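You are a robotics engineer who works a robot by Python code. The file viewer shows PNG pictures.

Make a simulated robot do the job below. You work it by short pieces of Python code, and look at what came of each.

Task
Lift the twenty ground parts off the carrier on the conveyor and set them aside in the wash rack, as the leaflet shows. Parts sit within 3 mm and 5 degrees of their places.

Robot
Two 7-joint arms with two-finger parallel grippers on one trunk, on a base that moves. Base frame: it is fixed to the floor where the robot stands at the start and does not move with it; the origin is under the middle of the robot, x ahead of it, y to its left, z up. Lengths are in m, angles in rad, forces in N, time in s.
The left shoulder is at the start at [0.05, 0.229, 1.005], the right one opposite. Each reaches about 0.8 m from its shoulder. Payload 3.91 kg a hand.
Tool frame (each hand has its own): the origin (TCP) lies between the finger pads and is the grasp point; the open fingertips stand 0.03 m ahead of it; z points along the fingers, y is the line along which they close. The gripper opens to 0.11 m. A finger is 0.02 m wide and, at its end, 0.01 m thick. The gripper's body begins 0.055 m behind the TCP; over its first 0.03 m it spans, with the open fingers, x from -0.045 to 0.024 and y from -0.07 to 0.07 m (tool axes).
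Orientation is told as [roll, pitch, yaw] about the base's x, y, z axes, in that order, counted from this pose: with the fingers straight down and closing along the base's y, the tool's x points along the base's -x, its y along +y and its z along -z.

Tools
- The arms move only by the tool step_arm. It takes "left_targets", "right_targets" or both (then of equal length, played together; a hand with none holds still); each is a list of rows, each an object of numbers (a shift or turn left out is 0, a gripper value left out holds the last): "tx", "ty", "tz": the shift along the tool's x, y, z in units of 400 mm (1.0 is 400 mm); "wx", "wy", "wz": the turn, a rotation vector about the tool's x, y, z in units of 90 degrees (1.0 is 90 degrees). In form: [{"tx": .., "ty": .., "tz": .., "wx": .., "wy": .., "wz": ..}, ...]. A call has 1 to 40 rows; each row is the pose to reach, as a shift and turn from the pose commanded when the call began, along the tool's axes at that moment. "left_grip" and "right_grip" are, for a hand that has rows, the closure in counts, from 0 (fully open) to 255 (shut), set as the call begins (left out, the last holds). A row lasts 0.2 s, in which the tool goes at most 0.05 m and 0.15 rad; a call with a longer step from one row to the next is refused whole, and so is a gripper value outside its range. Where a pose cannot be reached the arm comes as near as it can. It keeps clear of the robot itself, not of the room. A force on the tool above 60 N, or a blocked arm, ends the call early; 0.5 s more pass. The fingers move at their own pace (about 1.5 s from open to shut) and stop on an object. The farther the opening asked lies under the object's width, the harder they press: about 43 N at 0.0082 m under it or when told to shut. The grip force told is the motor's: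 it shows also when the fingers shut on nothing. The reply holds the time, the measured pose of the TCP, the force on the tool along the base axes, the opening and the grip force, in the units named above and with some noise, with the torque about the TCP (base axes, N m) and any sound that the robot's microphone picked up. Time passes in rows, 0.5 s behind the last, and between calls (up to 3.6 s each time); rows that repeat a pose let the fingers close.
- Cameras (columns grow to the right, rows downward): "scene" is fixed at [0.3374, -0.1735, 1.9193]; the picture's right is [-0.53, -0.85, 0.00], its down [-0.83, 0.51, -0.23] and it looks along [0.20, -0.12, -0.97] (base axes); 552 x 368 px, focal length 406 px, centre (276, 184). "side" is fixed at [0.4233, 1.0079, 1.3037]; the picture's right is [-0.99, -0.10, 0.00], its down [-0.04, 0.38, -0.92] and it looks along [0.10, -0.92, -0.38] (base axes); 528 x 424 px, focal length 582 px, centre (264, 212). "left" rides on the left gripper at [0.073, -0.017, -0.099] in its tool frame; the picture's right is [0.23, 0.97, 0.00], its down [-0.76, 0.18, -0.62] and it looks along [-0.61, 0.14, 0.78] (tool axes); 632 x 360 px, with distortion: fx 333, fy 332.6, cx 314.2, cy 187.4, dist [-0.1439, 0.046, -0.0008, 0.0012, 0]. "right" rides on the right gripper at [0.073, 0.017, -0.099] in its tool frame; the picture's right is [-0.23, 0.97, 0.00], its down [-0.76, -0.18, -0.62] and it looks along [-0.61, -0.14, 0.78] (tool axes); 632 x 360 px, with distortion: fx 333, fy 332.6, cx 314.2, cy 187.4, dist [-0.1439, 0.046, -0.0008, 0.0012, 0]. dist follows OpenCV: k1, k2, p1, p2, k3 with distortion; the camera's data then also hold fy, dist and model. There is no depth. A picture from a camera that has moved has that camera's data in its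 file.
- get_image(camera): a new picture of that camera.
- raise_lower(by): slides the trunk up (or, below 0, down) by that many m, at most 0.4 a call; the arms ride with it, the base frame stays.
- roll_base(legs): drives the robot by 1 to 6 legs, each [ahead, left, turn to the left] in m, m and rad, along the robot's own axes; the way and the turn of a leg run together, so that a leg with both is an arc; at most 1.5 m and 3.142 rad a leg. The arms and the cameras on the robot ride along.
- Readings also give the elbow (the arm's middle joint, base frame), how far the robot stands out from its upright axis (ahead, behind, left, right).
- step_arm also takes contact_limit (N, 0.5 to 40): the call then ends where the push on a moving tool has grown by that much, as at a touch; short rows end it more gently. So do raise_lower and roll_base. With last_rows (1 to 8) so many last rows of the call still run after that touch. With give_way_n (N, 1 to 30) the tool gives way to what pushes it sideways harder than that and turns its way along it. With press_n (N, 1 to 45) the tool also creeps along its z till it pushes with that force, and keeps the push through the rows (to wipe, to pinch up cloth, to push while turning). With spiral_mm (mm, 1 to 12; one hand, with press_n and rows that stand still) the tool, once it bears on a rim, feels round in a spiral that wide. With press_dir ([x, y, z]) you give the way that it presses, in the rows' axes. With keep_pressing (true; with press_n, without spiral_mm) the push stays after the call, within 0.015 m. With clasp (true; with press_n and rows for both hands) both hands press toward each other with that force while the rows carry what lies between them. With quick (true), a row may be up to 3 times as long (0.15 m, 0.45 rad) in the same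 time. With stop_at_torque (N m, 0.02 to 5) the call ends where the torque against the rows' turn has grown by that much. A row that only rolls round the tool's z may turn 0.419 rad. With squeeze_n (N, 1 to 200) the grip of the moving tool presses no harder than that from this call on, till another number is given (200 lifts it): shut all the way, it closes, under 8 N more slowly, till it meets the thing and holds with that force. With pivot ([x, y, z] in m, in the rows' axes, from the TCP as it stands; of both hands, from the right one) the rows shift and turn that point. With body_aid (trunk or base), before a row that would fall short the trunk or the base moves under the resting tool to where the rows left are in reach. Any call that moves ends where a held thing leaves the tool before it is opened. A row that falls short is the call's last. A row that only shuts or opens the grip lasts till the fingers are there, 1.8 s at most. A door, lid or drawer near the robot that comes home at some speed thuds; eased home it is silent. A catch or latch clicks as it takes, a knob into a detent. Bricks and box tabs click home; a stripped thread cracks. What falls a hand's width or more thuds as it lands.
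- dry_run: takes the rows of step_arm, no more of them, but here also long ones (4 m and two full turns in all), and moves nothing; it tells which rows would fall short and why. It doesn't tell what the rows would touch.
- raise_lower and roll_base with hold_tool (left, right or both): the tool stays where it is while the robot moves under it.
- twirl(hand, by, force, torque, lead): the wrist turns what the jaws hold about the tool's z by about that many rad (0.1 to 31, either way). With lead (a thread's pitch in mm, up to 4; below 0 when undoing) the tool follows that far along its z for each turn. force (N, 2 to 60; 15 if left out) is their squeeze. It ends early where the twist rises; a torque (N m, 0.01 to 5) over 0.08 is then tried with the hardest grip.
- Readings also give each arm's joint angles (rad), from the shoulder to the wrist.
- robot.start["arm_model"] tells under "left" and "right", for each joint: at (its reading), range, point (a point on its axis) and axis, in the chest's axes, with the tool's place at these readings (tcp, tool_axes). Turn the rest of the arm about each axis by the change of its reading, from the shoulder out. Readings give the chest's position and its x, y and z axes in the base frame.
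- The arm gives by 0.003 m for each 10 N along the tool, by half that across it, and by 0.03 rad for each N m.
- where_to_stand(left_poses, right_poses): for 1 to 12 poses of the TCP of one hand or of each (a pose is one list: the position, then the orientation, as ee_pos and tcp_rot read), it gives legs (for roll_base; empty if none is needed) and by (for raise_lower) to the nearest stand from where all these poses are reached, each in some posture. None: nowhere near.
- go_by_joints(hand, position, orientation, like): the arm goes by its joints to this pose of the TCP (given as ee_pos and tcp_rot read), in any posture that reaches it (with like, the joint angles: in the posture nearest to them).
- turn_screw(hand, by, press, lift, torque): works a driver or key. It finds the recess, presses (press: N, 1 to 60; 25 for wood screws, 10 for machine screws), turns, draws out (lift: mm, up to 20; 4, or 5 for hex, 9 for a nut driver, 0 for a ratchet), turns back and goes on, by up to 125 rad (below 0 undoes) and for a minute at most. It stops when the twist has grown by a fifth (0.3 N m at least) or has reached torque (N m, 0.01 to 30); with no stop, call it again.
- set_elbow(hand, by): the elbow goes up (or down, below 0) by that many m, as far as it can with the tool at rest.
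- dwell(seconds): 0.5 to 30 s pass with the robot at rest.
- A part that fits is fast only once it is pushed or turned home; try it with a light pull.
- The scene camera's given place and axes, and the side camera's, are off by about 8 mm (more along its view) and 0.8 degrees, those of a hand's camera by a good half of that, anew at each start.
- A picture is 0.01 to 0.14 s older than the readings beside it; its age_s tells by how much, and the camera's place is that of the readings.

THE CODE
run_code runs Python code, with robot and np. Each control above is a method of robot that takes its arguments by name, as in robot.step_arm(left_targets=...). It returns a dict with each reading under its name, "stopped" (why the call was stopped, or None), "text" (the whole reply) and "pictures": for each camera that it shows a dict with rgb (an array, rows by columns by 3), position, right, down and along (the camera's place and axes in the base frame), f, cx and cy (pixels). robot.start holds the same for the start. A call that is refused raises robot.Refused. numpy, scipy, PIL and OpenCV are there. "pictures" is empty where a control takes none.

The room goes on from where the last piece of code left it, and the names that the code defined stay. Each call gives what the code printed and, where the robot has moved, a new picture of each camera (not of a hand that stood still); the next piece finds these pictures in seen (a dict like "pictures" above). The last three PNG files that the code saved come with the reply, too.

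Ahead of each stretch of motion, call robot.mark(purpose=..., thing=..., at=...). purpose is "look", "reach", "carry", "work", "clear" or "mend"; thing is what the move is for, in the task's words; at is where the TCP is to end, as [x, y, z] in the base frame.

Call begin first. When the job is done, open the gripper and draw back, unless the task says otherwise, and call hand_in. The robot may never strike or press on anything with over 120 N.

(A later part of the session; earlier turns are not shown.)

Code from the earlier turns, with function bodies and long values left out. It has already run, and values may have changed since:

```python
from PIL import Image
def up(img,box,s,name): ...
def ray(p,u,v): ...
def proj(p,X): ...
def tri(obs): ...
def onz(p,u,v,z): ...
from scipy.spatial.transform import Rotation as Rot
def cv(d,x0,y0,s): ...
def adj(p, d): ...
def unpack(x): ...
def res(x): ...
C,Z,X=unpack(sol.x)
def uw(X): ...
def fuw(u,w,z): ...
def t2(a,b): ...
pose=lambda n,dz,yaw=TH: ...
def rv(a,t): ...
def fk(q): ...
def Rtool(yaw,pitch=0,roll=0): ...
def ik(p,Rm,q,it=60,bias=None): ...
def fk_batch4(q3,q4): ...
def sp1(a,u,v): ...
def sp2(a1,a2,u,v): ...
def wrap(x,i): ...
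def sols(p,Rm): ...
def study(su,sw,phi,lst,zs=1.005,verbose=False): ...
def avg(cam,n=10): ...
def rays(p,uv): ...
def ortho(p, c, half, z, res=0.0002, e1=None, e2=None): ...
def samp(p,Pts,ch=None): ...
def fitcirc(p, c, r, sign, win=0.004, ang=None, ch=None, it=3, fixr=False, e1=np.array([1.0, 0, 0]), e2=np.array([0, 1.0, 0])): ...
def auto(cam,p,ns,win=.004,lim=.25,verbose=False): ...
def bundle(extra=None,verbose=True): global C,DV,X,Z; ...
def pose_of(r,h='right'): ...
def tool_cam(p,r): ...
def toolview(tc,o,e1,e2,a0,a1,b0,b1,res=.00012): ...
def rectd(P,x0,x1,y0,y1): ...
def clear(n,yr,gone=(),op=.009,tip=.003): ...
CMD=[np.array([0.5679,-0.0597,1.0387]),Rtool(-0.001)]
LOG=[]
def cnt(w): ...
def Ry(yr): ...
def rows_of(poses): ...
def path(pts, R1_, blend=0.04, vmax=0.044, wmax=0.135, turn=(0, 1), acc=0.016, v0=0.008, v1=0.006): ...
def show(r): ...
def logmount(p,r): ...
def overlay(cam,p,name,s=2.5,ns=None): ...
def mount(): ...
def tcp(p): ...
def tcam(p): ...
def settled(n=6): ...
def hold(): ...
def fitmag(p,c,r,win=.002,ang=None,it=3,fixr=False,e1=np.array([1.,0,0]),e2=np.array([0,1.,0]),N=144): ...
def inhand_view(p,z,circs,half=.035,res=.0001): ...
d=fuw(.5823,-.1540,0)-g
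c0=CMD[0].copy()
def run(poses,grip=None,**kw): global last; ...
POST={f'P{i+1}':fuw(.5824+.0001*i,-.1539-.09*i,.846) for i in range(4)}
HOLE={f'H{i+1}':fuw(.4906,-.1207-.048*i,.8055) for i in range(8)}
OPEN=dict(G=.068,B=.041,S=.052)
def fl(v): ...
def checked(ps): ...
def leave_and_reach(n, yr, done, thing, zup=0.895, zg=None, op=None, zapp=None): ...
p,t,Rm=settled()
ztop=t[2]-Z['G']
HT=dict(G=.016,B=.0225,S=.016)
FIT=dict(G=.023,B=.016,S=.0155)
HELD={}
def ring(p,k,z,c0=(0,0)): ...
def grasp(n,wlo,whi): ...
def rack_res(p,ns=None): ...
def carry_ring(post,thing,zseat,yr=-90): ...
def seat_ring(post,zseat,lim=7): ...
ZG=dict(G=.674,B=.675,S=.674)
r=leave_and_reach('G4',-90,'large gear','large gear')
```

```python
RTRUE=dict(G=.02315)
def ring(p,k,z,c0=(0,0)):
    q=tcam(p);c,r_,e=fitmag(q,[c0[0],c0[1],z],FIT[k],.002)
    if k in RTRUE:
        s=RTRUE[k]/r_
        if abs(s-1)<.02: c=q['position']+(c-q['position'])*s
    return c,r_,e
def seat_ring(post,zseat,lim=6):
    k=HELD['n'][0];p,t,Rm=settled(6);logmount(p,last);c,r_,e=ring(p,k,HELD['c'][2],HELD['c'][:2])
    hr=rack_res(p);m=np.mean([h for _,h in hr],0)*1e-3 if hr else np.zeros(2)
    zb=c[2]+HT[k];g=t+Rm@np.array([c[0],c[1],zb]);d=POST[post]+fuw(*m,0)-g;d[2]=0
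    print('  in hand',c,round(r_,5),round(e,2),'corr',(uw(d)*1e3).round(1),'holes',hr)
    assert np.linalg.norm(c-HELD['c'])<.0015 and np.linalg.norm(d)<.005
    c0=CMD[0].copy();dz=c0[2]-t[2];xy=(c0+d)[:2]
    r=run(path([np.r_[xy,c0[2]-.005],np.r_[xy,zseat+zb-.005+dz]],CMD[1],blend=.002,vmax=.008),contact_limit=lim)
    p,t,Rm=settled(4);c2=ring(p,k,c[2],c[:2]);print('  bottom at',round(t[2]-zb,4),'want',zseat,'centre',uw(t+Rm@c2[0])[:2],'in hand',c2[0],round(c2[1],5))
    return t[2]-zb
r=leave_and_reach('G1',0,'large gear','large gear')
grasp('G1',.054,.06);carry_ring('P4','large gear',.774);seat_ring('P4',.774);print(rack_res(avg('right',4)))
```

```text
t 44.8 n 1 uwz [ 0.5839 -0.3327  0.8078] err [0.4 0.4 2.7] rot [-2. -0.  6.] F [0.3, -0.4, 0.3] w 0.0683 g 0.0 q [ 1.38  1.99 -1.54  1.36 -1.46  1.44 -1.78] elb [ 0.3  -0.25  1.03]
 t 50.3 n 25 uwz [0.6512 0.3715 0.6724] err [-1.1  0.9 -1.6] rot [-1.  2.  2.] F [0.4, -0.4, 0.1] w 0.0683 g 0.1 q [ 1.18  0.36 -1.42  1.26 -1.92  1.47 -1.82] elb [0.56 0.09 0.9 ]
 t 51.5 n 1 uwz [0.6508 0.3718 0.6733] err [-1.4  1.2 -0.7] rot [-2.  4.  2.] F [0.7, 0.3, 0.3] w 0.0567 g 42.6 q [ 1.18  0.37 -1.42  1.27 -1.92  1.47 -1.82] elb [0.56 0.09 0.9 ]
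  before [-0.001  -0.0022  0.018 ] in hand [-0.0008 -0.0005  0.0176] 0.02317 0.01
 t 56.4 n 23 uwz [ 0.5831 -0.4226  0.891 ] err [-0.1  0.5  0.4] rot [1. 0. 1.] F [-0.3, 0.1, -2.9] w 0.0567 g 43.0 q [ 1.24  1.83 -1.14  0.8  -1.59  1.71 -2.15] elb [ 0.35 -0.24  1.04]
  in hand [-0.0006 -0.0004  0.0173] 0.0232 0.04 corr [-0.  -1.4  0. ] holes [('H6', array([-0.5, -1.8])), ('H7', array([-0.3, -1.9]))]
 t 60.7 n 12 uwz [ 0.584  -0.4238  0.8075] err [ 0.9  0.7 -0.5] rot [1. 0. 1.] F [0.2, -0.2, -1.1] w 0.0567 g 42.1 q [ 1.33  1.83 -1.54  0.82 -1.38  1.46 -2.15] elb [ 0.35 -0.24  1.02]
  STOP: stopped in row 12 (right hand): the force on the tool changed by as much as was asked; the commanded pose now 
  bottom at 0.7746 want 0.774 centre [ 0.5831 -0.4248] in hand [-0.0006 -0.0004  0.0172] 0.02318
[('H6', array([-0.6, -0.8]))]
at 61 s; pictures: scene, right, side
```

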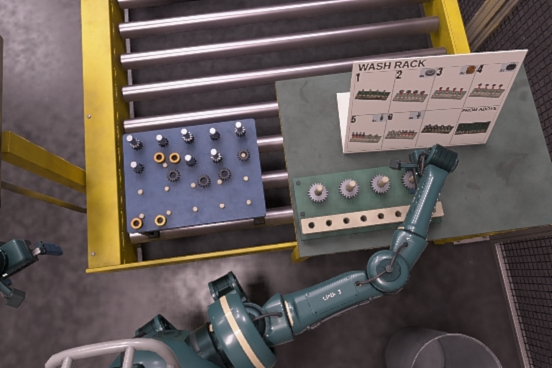

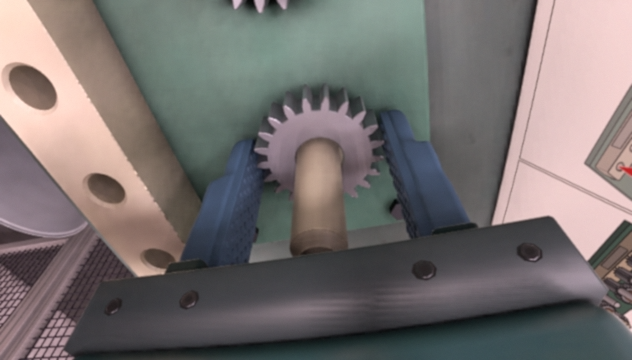

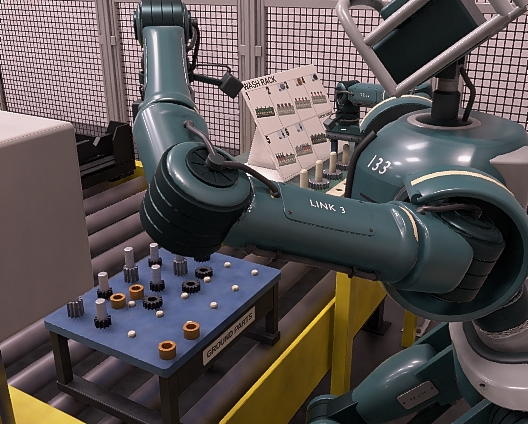

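```python
def leave_and_reach(n,yr,done,thing,zup=.895,zg=None,op=None,zapp=None,rel=None,rise=.03,stop=0):
    # let go, rise clear of the rack and go down round the next part; with rel the fingers change width on the way
    zg=zg or ZG[n[0]];c0=CMD[0].copy();tg=np.r_[X[n][:2],zg+stop];zapp=zapp or zg+.10;w_=cnt(op or OPEN[n[0]])
    pts=[np.r_[c0[:2],zup+.015]];bl=[.025]
    if uw(c0)[1]<-.2: pts.append(fuw(uw(c0)[0]+.01,-.12,zup+.015));bl.append(.05)
    pts+=[fuw(uw(tg)[0],min(uw(tg)[1],.04),zup-.01) if uw(tg)[1]>.16 else np.r_[tg[:2],zup-.01]];bl.append(.09)
    if uw(tg)[1]>.16: pts.append(np.r_[tg[:2],zapp]);bl.append(.05)
    checked(path(pts+[tg],Ry(yr),blend=bl,turn=(.25,.8),v1=.004))
    robot.mark(purpose='clear',thing=done,at=fl(pts[0]))
    if rel: run(hold()*2+path([c0+[0,0,rise]],CMD[1],v0=.006,v1=.015),cnt(rel))
    else: run(hold(),w_)
    robot.mark(purpose='reach',thing=thing,at=fl(np.r_[tg[:2],zg]))
    r=run(path(pts+[tg],Ry(yr),blend=bl,turn=(.25,.8),v1=.004),w_);assert r['stopped'] is None
    return r
r=leave_and_reach('B2',-45,'large gear','bush',rel=.068)
p,t,Rm=settled();ztop=t[2]-Z['B'];a=ring(p,'B',ztop,(Rm.T@(X['B2']-t))[:2]);b=fitmag(tcam(p),a[0],.0108,.0015);print(a,b,Rm.T@(X['B2']-t))
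Image.fromarray(inhand_view(p,ztop,[a[:2],b[:2]])).save('a.png')
```

```text
t 62.1 n 4 uwz [ 0.5841 -0.4234  0.8373] err [ 0.9  1.1 -0.7] rot [1. 0. 1.] F [0.1, -0.3, -0.1] w 0.0685 g 0.1 q [ 1.29  1.84 -1.4   0.82 -1.45  1.55 -2.15] elb [ 0.34 -0.24  1.03]
 t 67.3 n 24 uwz [0.5795 0.3305 0.6735] err [-1.3 -0.4 -1.5] rot [ 0.  0. -1.] F [0.1, 0.8, -0.2] w 0.0404 g 0.0 q [ 1.1   0.54 -1.43  1.68 -1.98  1.51 -0.8 ] elb [0.56 0.03 0.89]
(array([-0.0023, -0.0002,  0.0115]), np.float64(0.015931276990648505), 0.07064831135593148) (array([-0.0025,  0.0001,  0.0115]), np.float64(0.010652888713344277), 0.052834098251972814) [-0.0008  0.0014  0.0115]
at 67 s; pictures: scene, right, side, a.png
```

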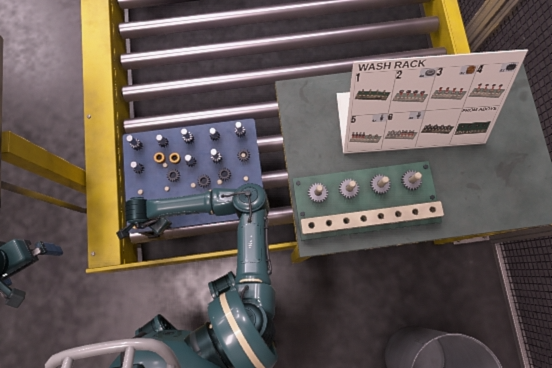

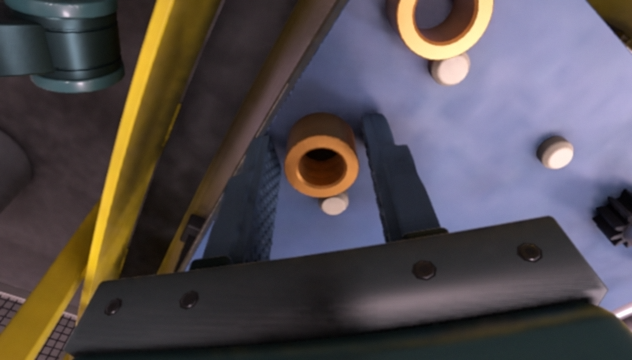

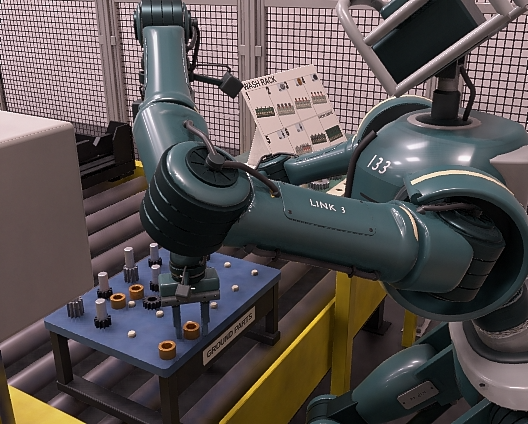

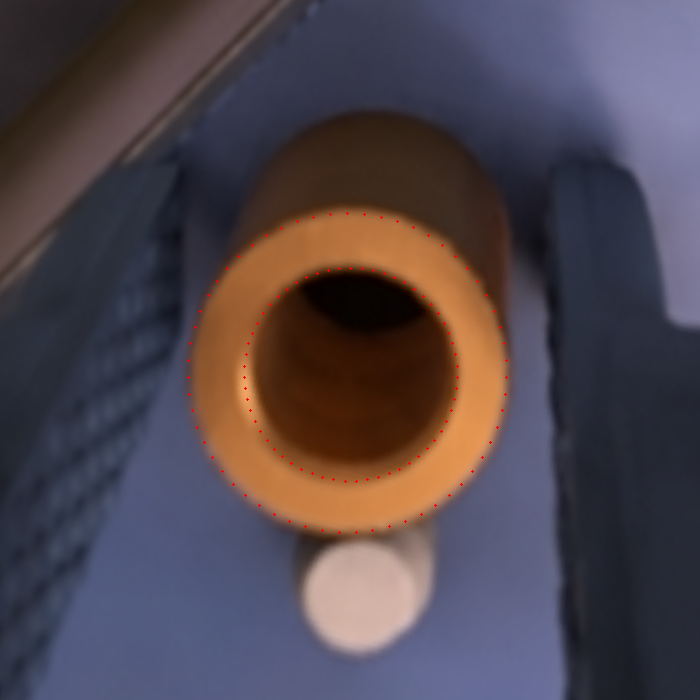

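```python
RTRUE['B']=.01595
grasp('B2',.028,.034);carry_ring('P1','bush',.790);seat_ring('P1',.790);print(rack_res(avg('right',4)))
```

```text
t 67.8 n 1 uwz [0.5797 0.3307 0.6733] err [-1.1 -0.2 -1.7] rot [ 0.  0. -1.] F [0.0, -0.1, -0.6] w 0.031 g 43.2 q [ 1.1   0.54 -1.43  1.68 -1.98  1.51 -0.8 ] elb [0.56 0.03 0.89]
  before [-0.0024 -0.0003  0.0117] in hand [-0.0013 -0.0002  0.0103] 0.01612 0.07
 t 71.4 n 16 uwz [ 0.582  -0.1518  0.8876] err [-0.6  0.8 -2.2] rot [-2. -0.  3.] F [0.7, 0.8, -1.5] w 0.0309 g 42.8 q [ 1.31  1.98 -1.19  1.93 -1.42  1.66 -1.18] elb [ 0.3  -0.25  1.05]
  in hand [-0.0018 -0.0004  0.0112] 0.01583 0.06 corr [ 0.7 -0.4  0. ] holes [('H1', array([ 0.4, -1. ])), ('H2', array([ 0.5, -0.8]))]
 t 75.0 n 9 uwz [ 0.5838 -0.1528  0.8227] err [0.4 0.1 0.5] rot [-2. -0.  3.] F [0.4, 0.0, 0.6] w 0.0309 g 42.6 q [ 1.27  1.98 -1.38  1.95 -1.49  1.46 -1.18] elb [ 0.3  -0.25  1.04]
  STOP: stopped in row 9 (right hand): the force on the tool changed by as much as was asked; the commanded pose now l
  bottom at 0.7885 want 0.79 centre [ 0.5833 -0.154 ] in hand [-0.0018 -0.0004  0.0112] 0.01594
[('H1', array([1.1, 0.3]))]
at 75 s; pictures: scene, right, side
```

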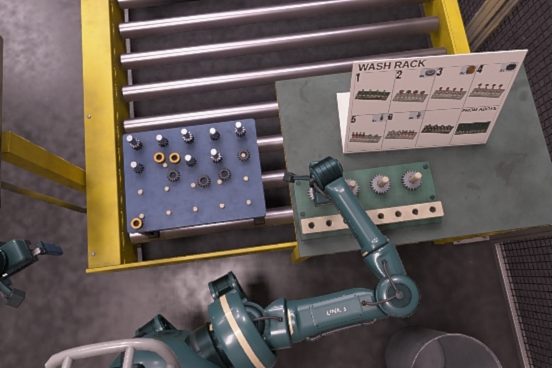

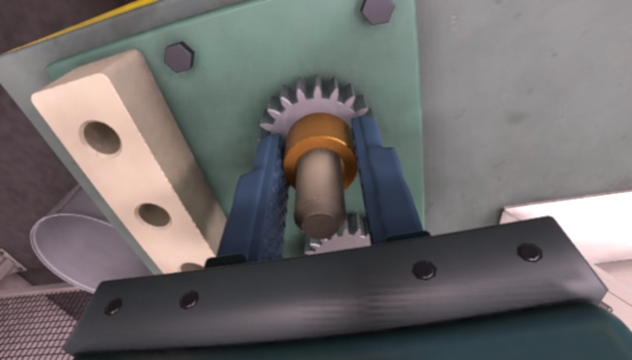

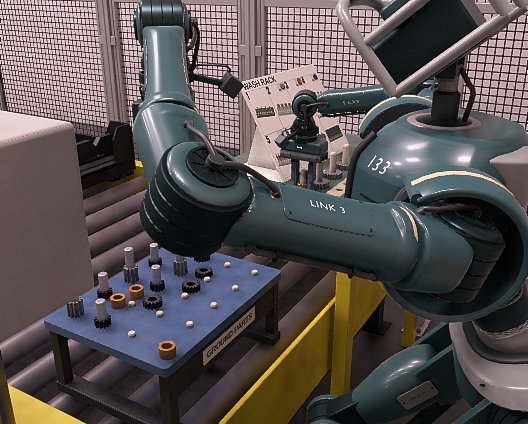

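```python
RTRUE.pop('B');HT['B']=.022
CMD[0]=CMD[0]+fuw(-.0005,0,-.001)
r=leave_and_reach('B1',-30,'bush','bush')
grasp('B1',.028,.034);carry_ring('P2','bush',.790);seat_ring('P2',.790);print(rack_res(avg('right',4)))
```

```text
t 75.5 n 1 uwz [ 0.5837 -0.1528  0.8226] err [0.8 0.2 1.4] rot [-2. -0.  3.] F [-0.7, 0.1, -1.2] w 0.041 g 0.0 q [ 1.27  1.98 -1.38  1.95 -1.49  1.46 -1.18] elb [ 0.3  -0.25  1.04]
 t 79.9 n 20 uwz [0.5804 0.4058 0.6759] err [-0.4  0.8  0.9] rot [-3.  3.  5.] F [0.2, 0.2, -0.3] w 0.041 g 0.0 q [ 1.16  0.3  -1.45  1.43 -1.96  1.51 -1.08] elb [0.55 0.11 0.89]
 t 80.7 n 1 uwz [0.5802 0.4058 0.6755] err [-0.6  0.8  0.5] rot [-3.  3.  5.] F [0.2, -1.3, 0.2] w 0.0311 g 42.9 q [ 1.16  0.3  -1.45  1.43 -1.96  1.51 -1.08] elb [0.55 0.11 0.89]
  before [-0.0015 -0.0008  0.0135] in hand [-0.002  -0.0004  0.0135] 0.01583 0.03
 t 85.2 n 20 uwz [ 0.5838 -0.2397  0.8941] err [0.9 2.3 1.6] rot [4. 4. 3.] F [-0.9, -0.6, 0.2] w 0.0311 g 43.0 q [ 1.32  2.03 -1.21  1.67 -1.45  1.7  -1.48] elb [ 0.29 -0.25  1.04]
  in hand [-0.0016 -0.0004  0.0135] 0.01595 0.07 corr [-0.3 -1.5  0. ] holes [('H3', array([-0.3,  0.4]))]
 t 88.9 n 10 uwz [ 0.5845 -0.2421  0.8249] err [ 1.9  1.4 -0.1] rot [4. 4. 3.] F [-0.1, 0.2, 0.6] w 0.0311 g 42.9 q [ 1.29  2.04 -1.41  1.7  -1.46  1.47 -1.48] elb [ 0.28 -0.25  1.05]
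  STOP: stopped in row 10 (right hand): the force on the tool changed by as much as was asked; the commanded pose now 
  bottom at 0.7895 want 0.79 centre [ 0.5831 -0.2439] in hand [-0.0016 -0.0005  0.0135] 0.01594
[('H2', array([ 0.3, -0.3])), ('H3', array([ 0.5, -0.1]))]
at 89 s; pictures: scene, right, side
```

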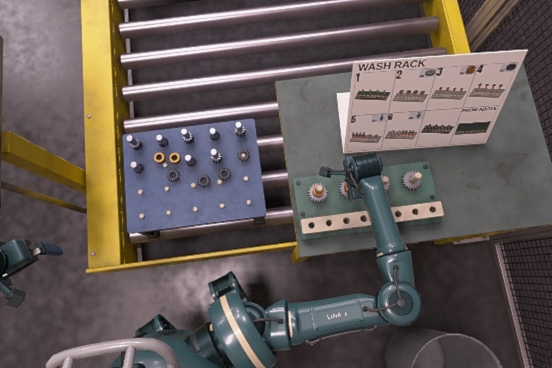

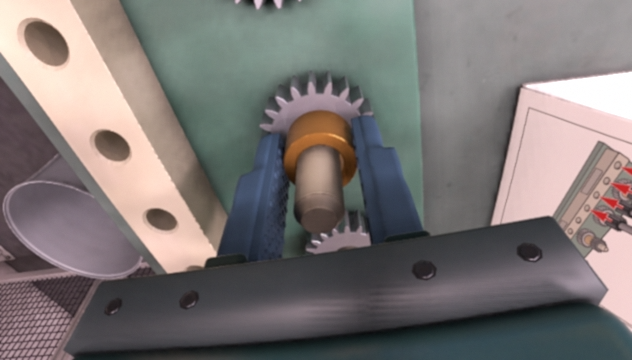

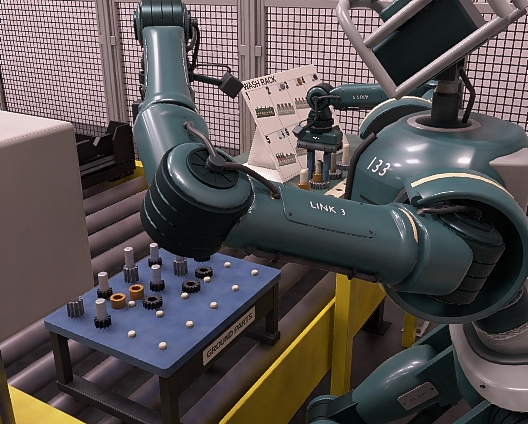

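```python
def see_part(n,p=None):
    if p is None: p,t,Rm=settled(6)
    else: t,Rm=tcp(p)
    q=adj(p,C['right']);k=n[0]
    c,r_,e=fitmag(q,X[n],FIT[k],.003);return p,t,Rm,c,r_,e
CMD[0]=CMD[0]+fuw(.0008,.001,0)
r=leave_and_reach('B4',-60,'bush','bush',zapp=.80,stop=.055)
p,t,Rm,c,r_,e=see_part('B4');print(uw(c),uw(X['B4']),r_,e,uw(t));overlay('right',p,'a.png')
for yr in(-70,-65,-60,-55,-50):print(yr,clear('B4',yr,['G1','G2','G3','G4','B1','B2'],op=.009,tip=.006))
```

```text
t 89.4 n 1 uwz [ 0.5845 -0.2422  0.8248] err [ 1.1  0.2 -0.2] rot [4. 4. 3.] F [0.0, 0.0, 0.1] w 0.0413 g 0.1 q [ 1.29  2.04 -1.41  1.7  -1.46  1.47 -1.48] elb [ 0.28 -0.25  1.05]
 t 93.8 n 20 uwz [0.7746 0.2719 0.7273] err [-2.3  0.3 -2.7] rot [-2.  1.  3.] F [-0.1, 0.7, 0.0] w 0.0413 g 0.1 q [ 1.23  0.49 -1.2   1.   -1.93  1.58 -1.21] elb [0.57 0.05 0.92]
[0.7764 0.271  0.6623] [0.7769 0.2716 0.6623] 0.01594776140441466 0.04831598228650193 [0.7737 0.2726 0.7289]
-70 ((np.float64(0.00328454694880587), 'S1'), (np.float64(0.013270706401408617), 'L2'))
-65 ((np.float64(0.00486941620811852), 'S1'), (np.float64(0.016542467544524937), 'L2'))
-60 ((np.float64(0.006836498417710234), 'S1'), (np.float64(0.019277357914920946), 'L2'))
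-55 ((np.float64(0.0062609304652249155), 'T3'), (np.float64(0.021454563345505946), 'L2'))
-50 ((np.float64(0.00453408188748285), 'T3'), (np.float64(0.023057513988320656), 'L2'))
at 94 s; pictures: scene, right, side, a.png
```

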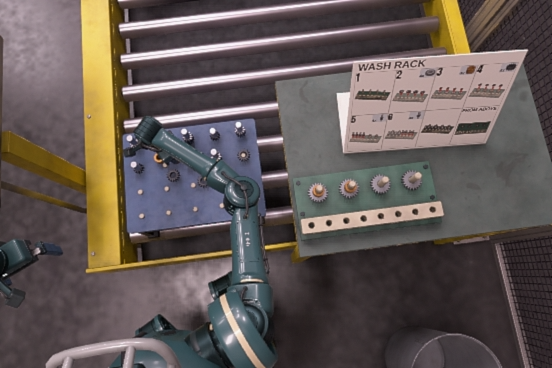

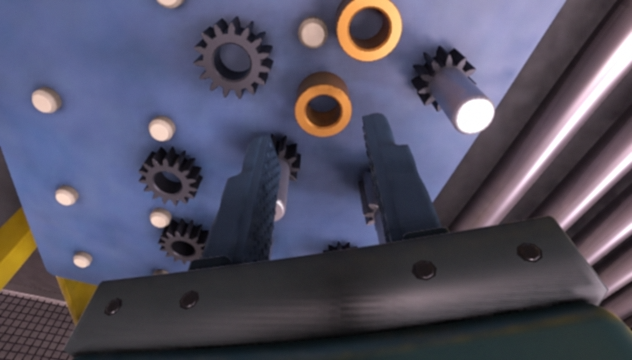

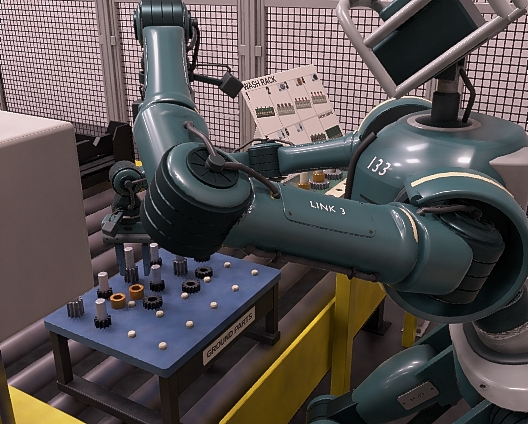

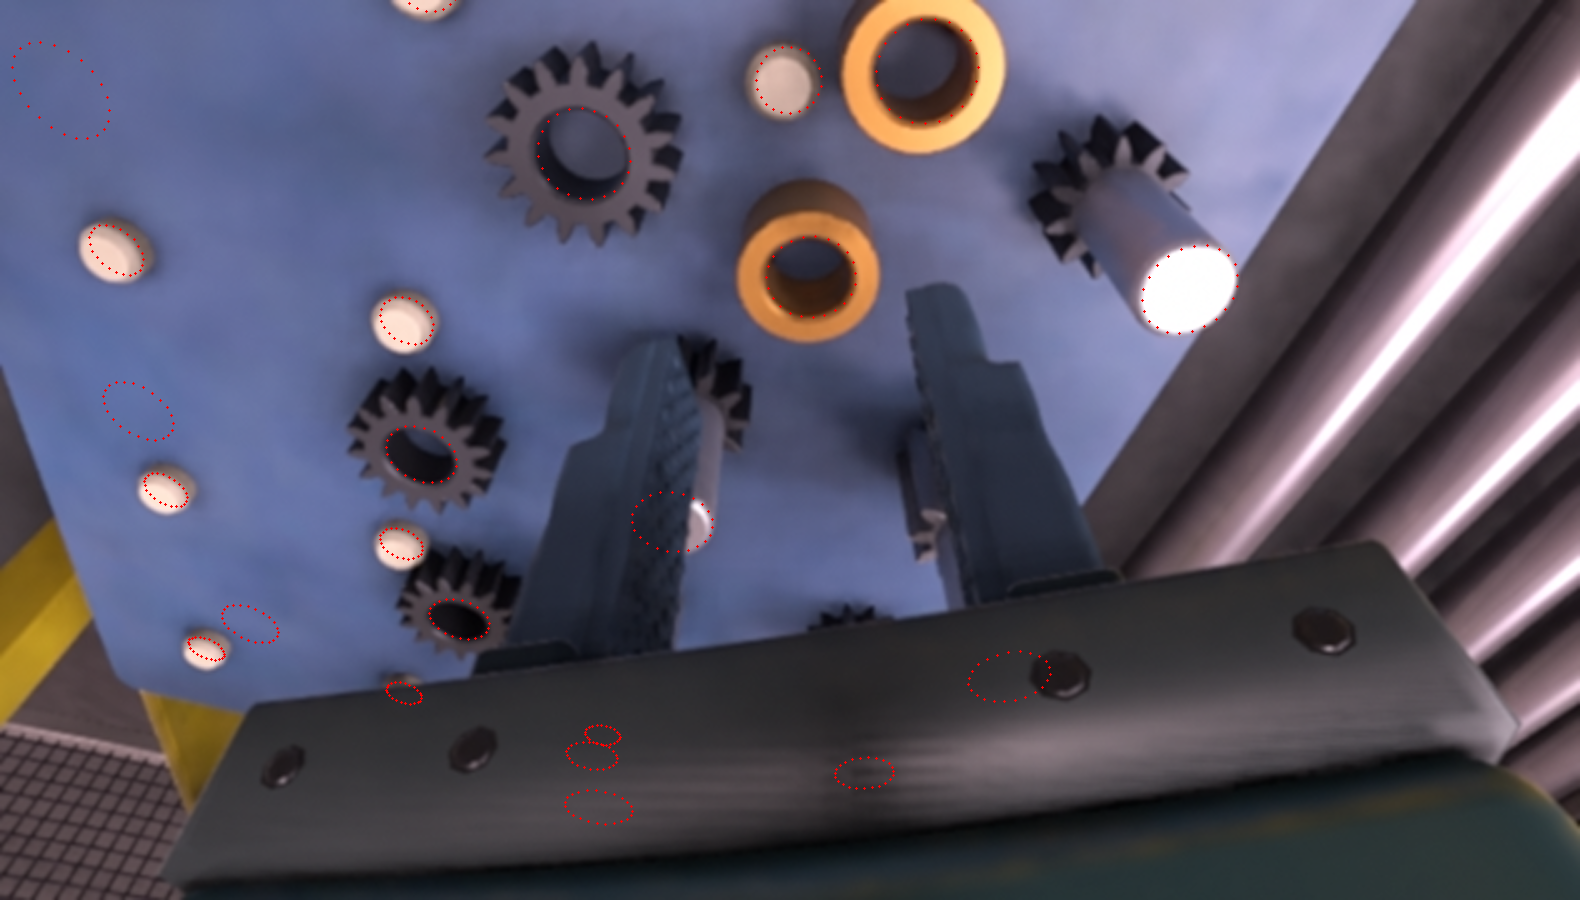

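```python
def go_down(n,zg=None):
    p,t,Rm,c,r_,e=see_part(n);assert e<.15 and np.linalg.norm(c-X[n])<.004,(c-X[n],e)
    zg=zg or ZG[n[0]];tm=.5*(t+pose_of(last)[0]);d=c-t;d[2]=0;c0=CMD[0].copy();xy=(c0+d)[:2];dz=c0[2]-tm[2]
    print('  corr',(uw(d)*1e3).round(1),round(dz*1e3,1))
    r=run(path([np.r_[xy,c0[2]-.015],np.r_[xy,zg+dz]],CMD[1],blend=.008,vmax=.018,v1=.004));assert r['stopped'] is None
go_down('B4')
grasp('B4',.028,.034);carry_ring('P3','bush',.790);seat_ring('P3',.790);print(rack_res(avg('right',4)))
```

```text
corr [ 2.7 -1.6  0. ] 1.9
 t 95.0 n 4 uwz [0.7785 0.2706 0.6751] err [-1.1  0.6 -1.8] rot [-2.  1.  3.] F [-0.4, -0.5, -0.5] w 0.0413 g 0.0 q [ 1.17  0.44 -1.22  0.89 -1.96  1.47 -1.26] elb [0.56 0.06 0.9 ]
 t 95.8 n 1 uwz [0.7788 0.2697 0.6766] err [-0.8 -0.3 -0.3] rot [-2. -0.  3.] F [-0.4, -0.1, 1.5] w 0.031 g 43.2 q [ 1.17  0.44 -1.22  0.89 -1.96  1.47 -1.26] elb [0.56 0.06 0.9 ]
  before [ 0.0014 -0.0004  0.0132] in hand [ 0.0018 -0.0001  0.0132] 0.01589 0.07
 t 100.5 n 21 uwz [ 0.5838 -0.3349  0.8921] err [ 1.1  0.8 -0.1] rot [-0.  4.  4.] F [0.6, -1.0, -1.1] w 0.031 g 43.0 q [ 1.18  2.01 -1.18  1.32 -1.43  1.65 -1.81] elb [ 0.29 -0.25  1.06]
  in hand [ 0.0019 -0.0002  0.0132] 0.01575 0.06 corr [ 0.6 -1.   0. ] holes [('H4', array([ 0.8, -1. ])), ('H5', array([ 1. , -0.8]))]
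 t 104.0 n 10 uwz [ 0.5833 -0.3349  0.8272] err [0.  1.8 0.1] rot [-1.  4.  4.] F [-0.1, 2.7, 0.4] w 0.031 g 43.3 q [ 1.24  2.   -1.42  1.34 -1.4   1.46 -1.8 ] elb [ 0.3  -0.25  1.05]
  STOP: stopped in row 10 (right hand): the force on the tool changed by as much as was asked; the commanded pose now 
  bottom at 0.7919 want 0.79 centre [ 0.5839 -0.3337] in hand [ 0.002  -0.0003  0.0132] 0.01572
[('H4', array([ 0.7, -0.5])), ('H5', array([ 0.7, -0.6]))]
at 104 s; pictures: scene, right, side
```

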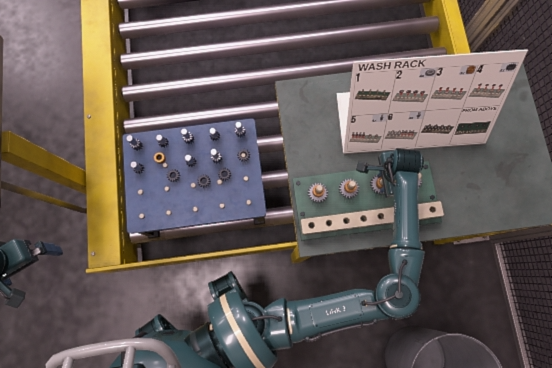

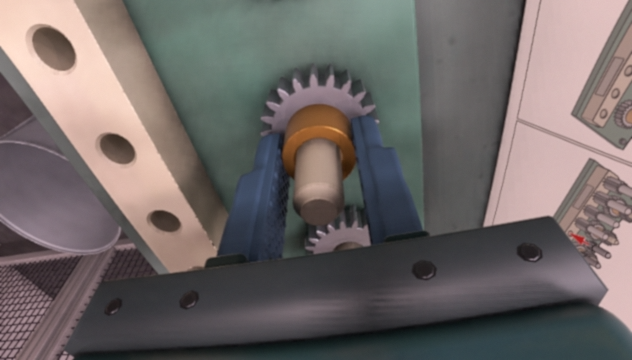

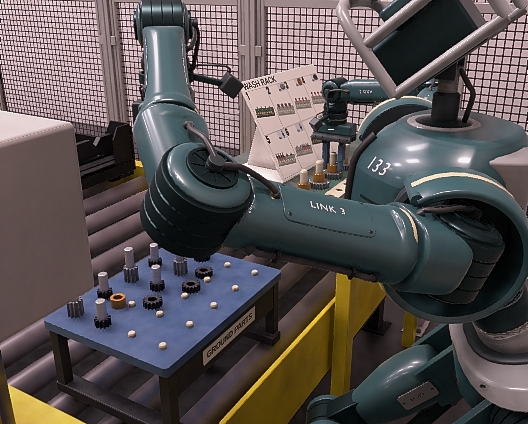

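```python
def ring(p,k,z,c0=(0,0)):
    q=tcam(p);c,r_,e=fitmag(q,[c0[0],c0[1],z],FIT[k],.002)
    if k in RTRUE:
        s=RTRUE[k]/r_
        if abs(s-1)<.025: c=q['position']+(c-q['position'])*(1+(s-1)*(1 if k=='G' else .5))
    return c,r_,e
RTRUE['B']=.01593
print(clear('B3',15,['G1','G2','G3','G4','B1','B2','B4'],op=.009,tip=.006))
r=leave_and_reach('B3',15,'bush','bush',zapp=.80,stop=.055)
go_down('B3')
grasp('B3',.028,.034);carry_ring('P4','bush',.790);seat_ring('P4',.790);print(rack_res(avg('right',4)))
```

```text
((np.float64(0.013861008197180232), 'p11'), (np.float64(0.015941371293247568), 'L1'))
 t 104.5 n 1 uwz [ 0.5841 -0.3375  0.8265] err [ 0.8 -0.9 -0.6] rot [-1.  4.  4.] F [-1.0, -0.3, -0.3] w 0.0411 g 0.1 q [ 1.24  2.   -1.42  1.34 -1.4   1.46 -1.81] elb [ 0.3  -0.25  1.05]
 t 110.2 n 26 uwz [0.7821 0.3211 0.7276] err [-2.5  0.3 -2.4] rot [ 3. -0. -1.] F [0.0, -0.5, -0.1] w 0.0411 g 0.1 q [ 1.28  0.3  -1.19  0.74 -1.97  1.55 -2.58] elb [0.57 0.11 0.93]
  corr [ 1.3 -0.7  0. ] 2.6
 t 111.5 n 4 uwz [0.7841 0.3193 0.6752] err [-1.7 -0.8 -2.4] rot [ 3. -0. -1.] F [0.6, -0.2, 0.3] w 0.0411 g 0.0 q [ 1.22  0.24 -1.22  0.61 -1.98  1.44 -2.64] elb [0.56 0.13 0.91]
 t 112.0 n 1 uwz [0.784  0.3193 0.6749] err [-1.8 -0.8 -2.7] rot [ 3. -0. -1.] F [-0.9, 0.4, -0.4] w 0.0309 g 43.1 q [ 1.22  0.24 -1.22  0.61 -1.98  1.44 -2.64] elb [0.56 0.13 0.91]
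  before [-0.0013  0.0002  0.014 ] in hand [-0.0014 -0.0005  0.0137] 0.01593 0.04
 t 117.3 n 24 uwz [ 0.5839 -0.4233  0.8926] err [ 0.7 -0.8 -0.1] rot [0. 5. 5.] F [-0.9, 0.5, -0.7] w 0.0307 g 43.2 q [ 1.08  1.85 -1.08  0.79 -1.49  1.68 -2.17] elb [ 0.35 -0.24  1.05]
  in hand [-0.0008 -0.0004  0.0137] 0.01595 0.05 corr [ 0.9 -0.   0. ] holes [('H6', array([ 0.4, -0.3])), ('H7', array([ 0.5, -0.1]))]
 t 120.9 n 9 uwz [ 0.584  -0.4226  0.8245] err [-0.1 -0.1 -1.6] rot [2. 5. 5.] F [-2.9, 2.3, 1.0] w 0.0307 g 43.1 q [ 1.21  1.84 -1.42  0.83 -1.36  1.49 -2.16] elb [ 0.35 -0.24  1.04]
  STOP: stopped in row 9 (right hand): the force on the tool changed by as much as was asked; the commanded pose now l
  bottom at 0.7905 want 0.79 centre [ 0.5837 -0.4246] in hand [-0.0008 -0.0005  0.0137] 0.01592
[('H6', array([ 0.2, -0.9]))]
at 121 s; pictures: scene, right, side
```

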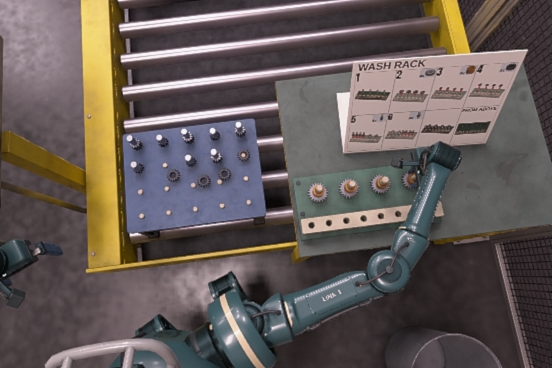

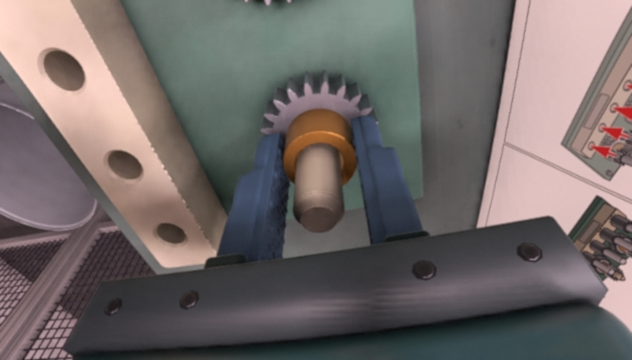

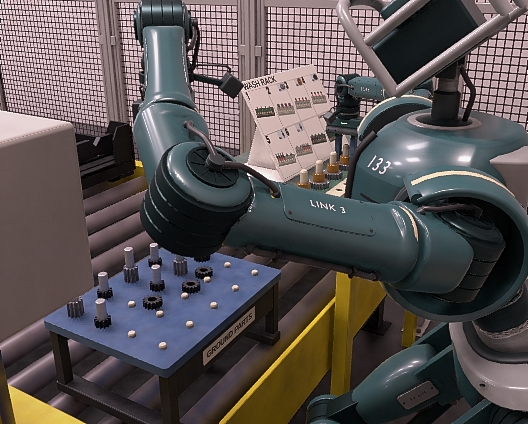

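```python
gone=['G1','G2','G3','G4','B1','B2','B3','B4']
for n in ['S1','S2','S4','S3']:
    print(n,' '.join(f"{yr}:{clear(n,yr,gone,.0095,.005)[0][0]*1e3:.0f}/{min(clear(n,yr,gone,.0095,.005)[1][0]*1e3,99):.0f}" for yr in range(-100,31,10)));gone.append(n)
FIT['S']=.0156
r=leave_and_reach('S1',-40,'bush','small gear',zapp=.79,stop=.05)
p,t,Rm,c,r_,e=see_part('S1');print(uw(c),uw(X['S1']),r_,e,uw(t))
zt=t[2]-Z['S'];a=ring(p,'S',zt,(Rm.T@(X['S1']-t))[:2]);Image.fromarray(inhand_view(p,zt,[a[:2]],.05,.00012)).save('a.png')
```

```text
S1 -100:3/45 -90:7/39 -80:2/39 -70:0/45 -60:2/56 -50:1/66 -40:0/70 -30:3/62 -20:9/58 -10:15/60 0:19/62 10:17/50 20:11/41 30:5/38
S2 -100:18/-2 -90:23/-5 -80:23/7 -70:24/16 -60:20/24 -50:14/29 -40:8/31 -30:5/31 -20:2/28 -10:-3/23 0:-8/16 10:-7/6 20:-7/-5 30:-8/-1
S4 -100:18/-2 -90:19/-1 -80:19/-1 -70:19/-5 -60:21/-9 -50:26/-5 -40:32/5 -30:29/10 -20:26/3 -10:26/6 0:27/7 10:26/6 20:27/2 30:28/-5
S3 -100:-3/-5 -90:-1/-9 -80:-1/-9 -70:-0/-9 -60:-1/-9 -50:-0/-9 -40:5/-9 -30:11/-9 -20:16/-8 -10:11/-2 0:7/2 10:2/4 20:-3/5 30:-8/4
 t 122.3 n 1 uwz [ 0.5842 -0.4224  0.8245] err [ 0.1  0.1 -1.6] rot [3. 1. 7.] F [0.6, 0.1, -0.4] w 0.0518 g 0.1 q [ 1.21  1.84 -1.42  0.83 -1.36  1.49 -2.15] elb [ 0.35 -0.25  1.04]
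 t 127.4 n 23 uwz [0.7212 0.2832 0.7218] err [-0.9  1.  -2.2] rot [ 2.  2. -2.] F [-0.7, 0.2, -0.3] w 0.0518 g 0.2 q [ 1.15  0.56 -1.19  1.28 -1.95  1.61 -1.36] elb [0.56 0.03 0.91]
[0.7222 0.2813 0.6559] [0.7222 0.2822 0.6559] 0.015571969839135754 0.03348957929597149 [0.7206 0.2823 0.7219]
at 127 s; pictures: scene, right, side, a.png
```

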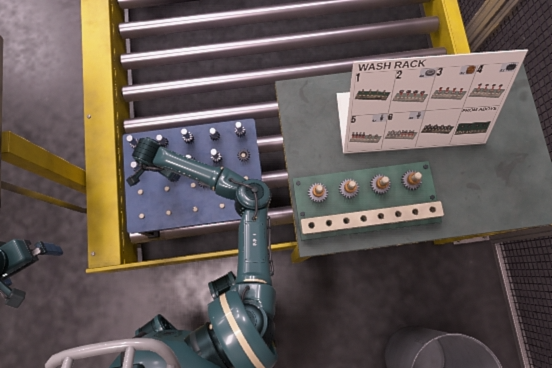

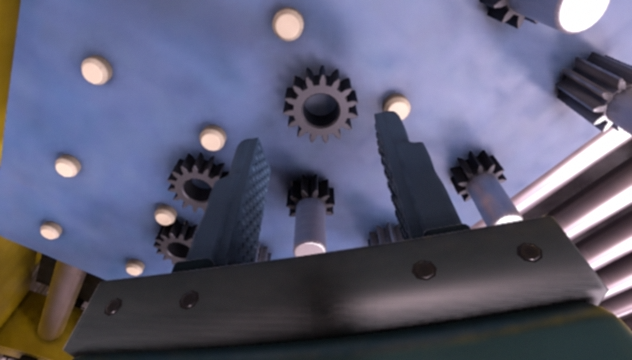

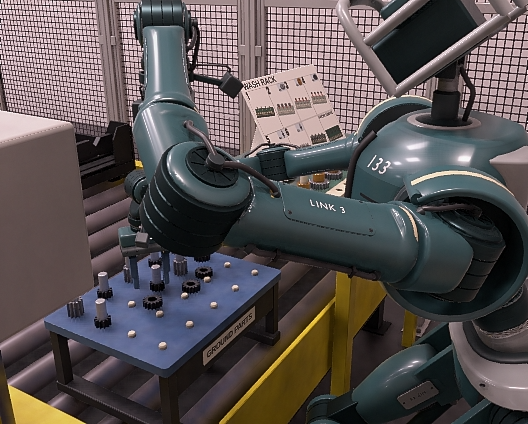

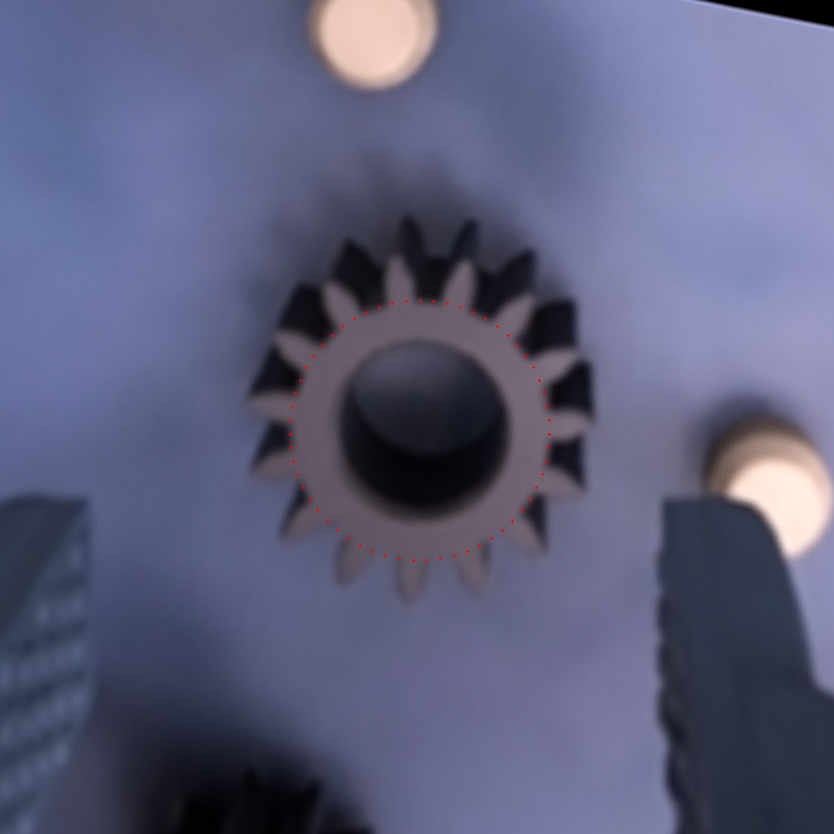

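```python
def go_down(n,zg=None,yr=None):
    p,t,Rm,c,r_,e=see_part(n);assert e<.15 and np.linalg.norm(c-X[n])<.004,(c-X[n],e)
    zg=zg or ZG[n[0]];tm=.5*(t+pose_of(last)[0]);d=c-t;d[2]=0;c0=CMD[0].copy();xy=(c0+d)[:2];dz=c0[2]-tm[2]
    print('  corr',(uw(d)*1e3).round(1),round(dz*1e3,1))
    r=run(path([np.r_[xy,c0[2]-.015],np.r_[xy,zg+dz]],CMD[1] if yr is None else Ry(yr),blend=.008,vmax=.018,v1=.004,turn=(0,.55)));assert r['stopped'] is None
RTRUE['S']=.01562
go_down('S1',zg=.673,yr=-8)
grasp('S1',.038,.044);carry_ring('P1','small gear',.812);seat_ring('P1',.812);print(rack_res(avg('right',4)))
```

```text
corr [ 1.5 -0.9  0. ] 2.1
 t 129.0 n 6 uwz [0.7205 0.2815 0.6735] err [-3.2  0.2 -1.6] rot [-2. -1.  6.] F [-0.2, 0.3, 0.2] w 0.0518 g 0.0 q [ 1.12  0.54 -1.28  1.21 -1.95  1.48 -1.95] elb [0.56 0.03 0.9 ]
 t 130.0 n 1 uwz [0.7204 0.2813 0.6735] err [-3.3 -0.  -1.6] rot [-4. -0.  6.] F [0.2, -0.3, -0.5] w 0.0413 g 42.8 q [ 1.12  0.54 -1.28  1.21 -1.95  1.48 -1.95] elb [0.56 0.03 0.9 ]
  before [-0.0007 -0.      0.0173] in hand [-0.0007 -0.0006  0.0174] 0.01556 0.03
 t 134.2 n 18 uwz [ 0.5815 -0.1533  0.8897] err [-1.5 -0.1 -0.7] rot [-0.  1.  4.] F [-0.5, -0.3, -1.0] w 0.0413 g 42.9 q [ 1.18  2.01 -1.1   1.92 -1.38  1.62 -1.19] elb [ 0.3  -0.24  1.06]
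  in hand [-0.0004 -0.0004  0.0174] 0.01561 0.03 corr [1.6 0.2 0. ] holes [('H1', array([ 0.8, -0. ])), ('H2', array([0.9, 0.3]))]
 t 136.8 n 7 uwz [ 0.5836 -0.1542  0.8452] err [-0.9 -1.2 -0.7] rot [-1.  4.  4.] F [-3.9, -1.4, 1.5] w 0.0413 g 42.3 q [ 1.14  2.   -1.22  1.94 -1.42  1.48 -1.19] elb [ 0.3  -0.25  1.06]
  STOP: stopped in row 7 (right hand): the force on the tool changed by as much as was asked; the commanded pose now l
  bottom at 0.8125 want 0.812 centre [ 0.5831 -0.1543] in hand [-0.0001 -0.0003  0.0169] 0.01576
[('H1', array([-0.9, -1.1]))]
at 137 s; pictures: scene, right, side
```

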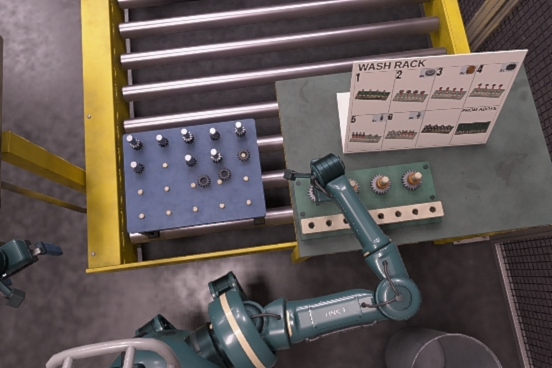

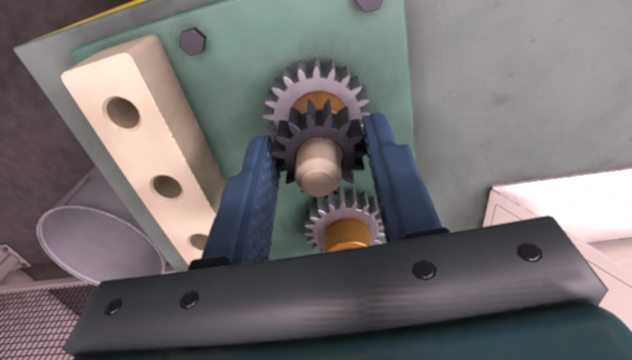

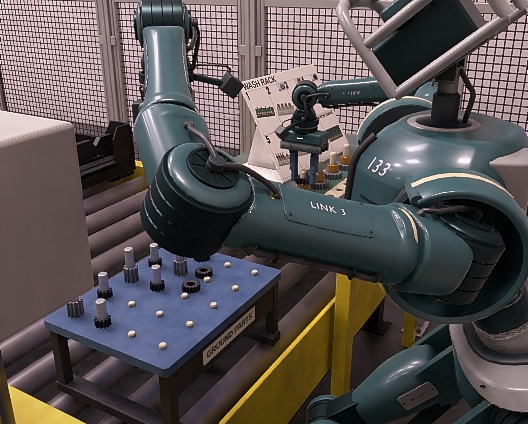

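```python
for k in POST: POST[k]=POST[k]+fuw(-.0005,0,0)
CMD[0]=CMD[0]+fuw(-.0015,0,-.001)
r=leave_and_reach('S2',-62,'small gear','small gear',zapp=.79)
grasp('S2',.038,.044);carry_ring('P2','small gear',.812);seat_ring('P2',.812);print(rack_res(avg('right',4)))
```

```text
t 137.8 n 1 uwz [ 0.5836 -0.1541  0.8452] err [ 0.6 -1.1  0.3] rot [-1.  4.  4.] F [-0.4, 0.4, -0.1] w 0.0524 g 0.1 q [ 1.14  2.01 -1.22  1.94 -1.42  1.47 -1.19] elb [ 0.3  -0.25  1.06]
 t 141.4 n 16 uwz [0.6901 0.1869 0.6719] err [-0.8  0.3 -2.1] rot [ 5.  2. -0.] F [-0.6, -0.4, 0.3] w 0.0524 g 0.1 q [ 0.93  0.84 -1.12  1.55 -1.98  1.51 -1.  ] elb [ 0.53 -0.06  0.89]
 t 142.5 n 1 uwz [0.6904 0.1858 0.673 ] err [-0.5 -0.8 -1. ] rot [ 5.  2. -0.] F [0.3, 0.6, 0.0] w 0.0413 g 43.3 q [ 0.93  0.84 -1.12  1.55 -1.97  1.52 -1.  ] elb [ 0.53 -0.06  0.89]
  before [0.0037 0.001  0.0181] in hand [0.004  0.0013 0.0187] 0.01546 0.08
 t 146.2 n 16 uwz [ 0.5811 -0.2489  0.8917] err [ 0.4 -1.  -0. ] rot [-5.  2.  1.] F [-0.2, 0.4, -0.4] w 0.0413 g 42.9 q [ 1.16  2.07 -1.16  1.66 -1.38  1.6  -1.51] elb [ 0.28 -0.24  1.07]
  in hand [0.0044 0.0031 0.0187] 0.01695 0.11 corr [-2.2  0.6  0. ] holes [('H3', array([ 0.7, -0.2])), ('H4', array([ 0.8, -0.1]))]
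Traceback (most recent call last):
  File "code35", line 5, in <module>
    grasp('S2',.038,.044);carry_ring('P2','small gear',.812);seat_ring('P2',.812);print(rack_res(avg('right',4)))
                                                             ~~~~~~~~~^^^^^^^^^^^
  File "code26", line 14, in seat_ring
    assert np.linalg.norm(c-HELD['c'])<.0015 and np.linalg.norm(d)<.005
           ^^^^^^^^^^^^^^^^^^^^^^^^^^^^^^^^^^^^^^^^^^^^^^^^^^^^^^^^^^^^
AssertionError
at 146 s; pictures: scene, right, side
```

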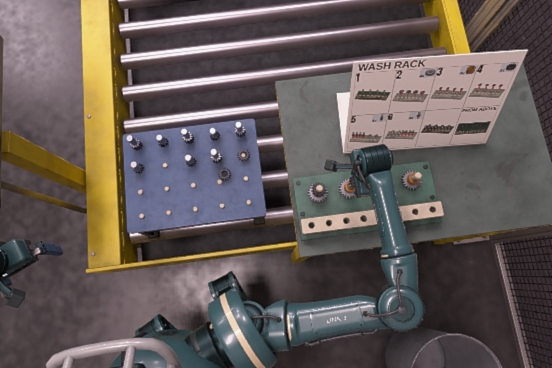

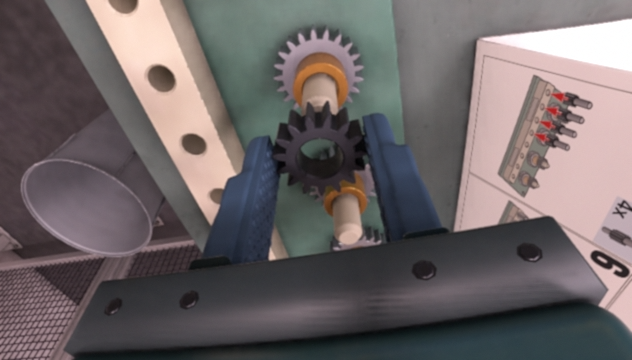

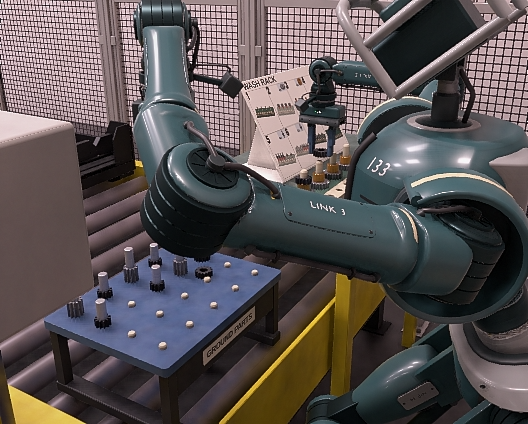

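```python
p,t,Rm=settled(12);pg=dict(p);pg['rgb']=(255*(p['rgb']/255.)**.5).astype(np.uint8)
q=tcam(pg);ims=[]
for c0_ in ([0,0],[-.002,0]):
    a=fitmag(q,[*c0_,.017],.0156,.0015);print(a)
b=fitmag(q,a[0],.0108,.001);print(b)
Image.fromarray(inhand_view(pg,.017,[a[:2],b[:2]],.03,.00006)).save('a.png')
up(p['rgb'][::-1,::-1],(0,100,190,340),5,'b.png')
```

```text
(array([-0.0009, -0.0003,  0.017 ]), np.float64(0.015560177119218645), 0.064681278910828)
(array([-0.0009, -0.0003,  0.017 ]), np.float64(0.015560873855740088), 0.05766793853487247)
(array([-0.0014, -0.0007,  0.017 ]), np.float64(0.01068128841235874), 0.0608648109711286)
at 146 s; pictures: a.png, b.png
```

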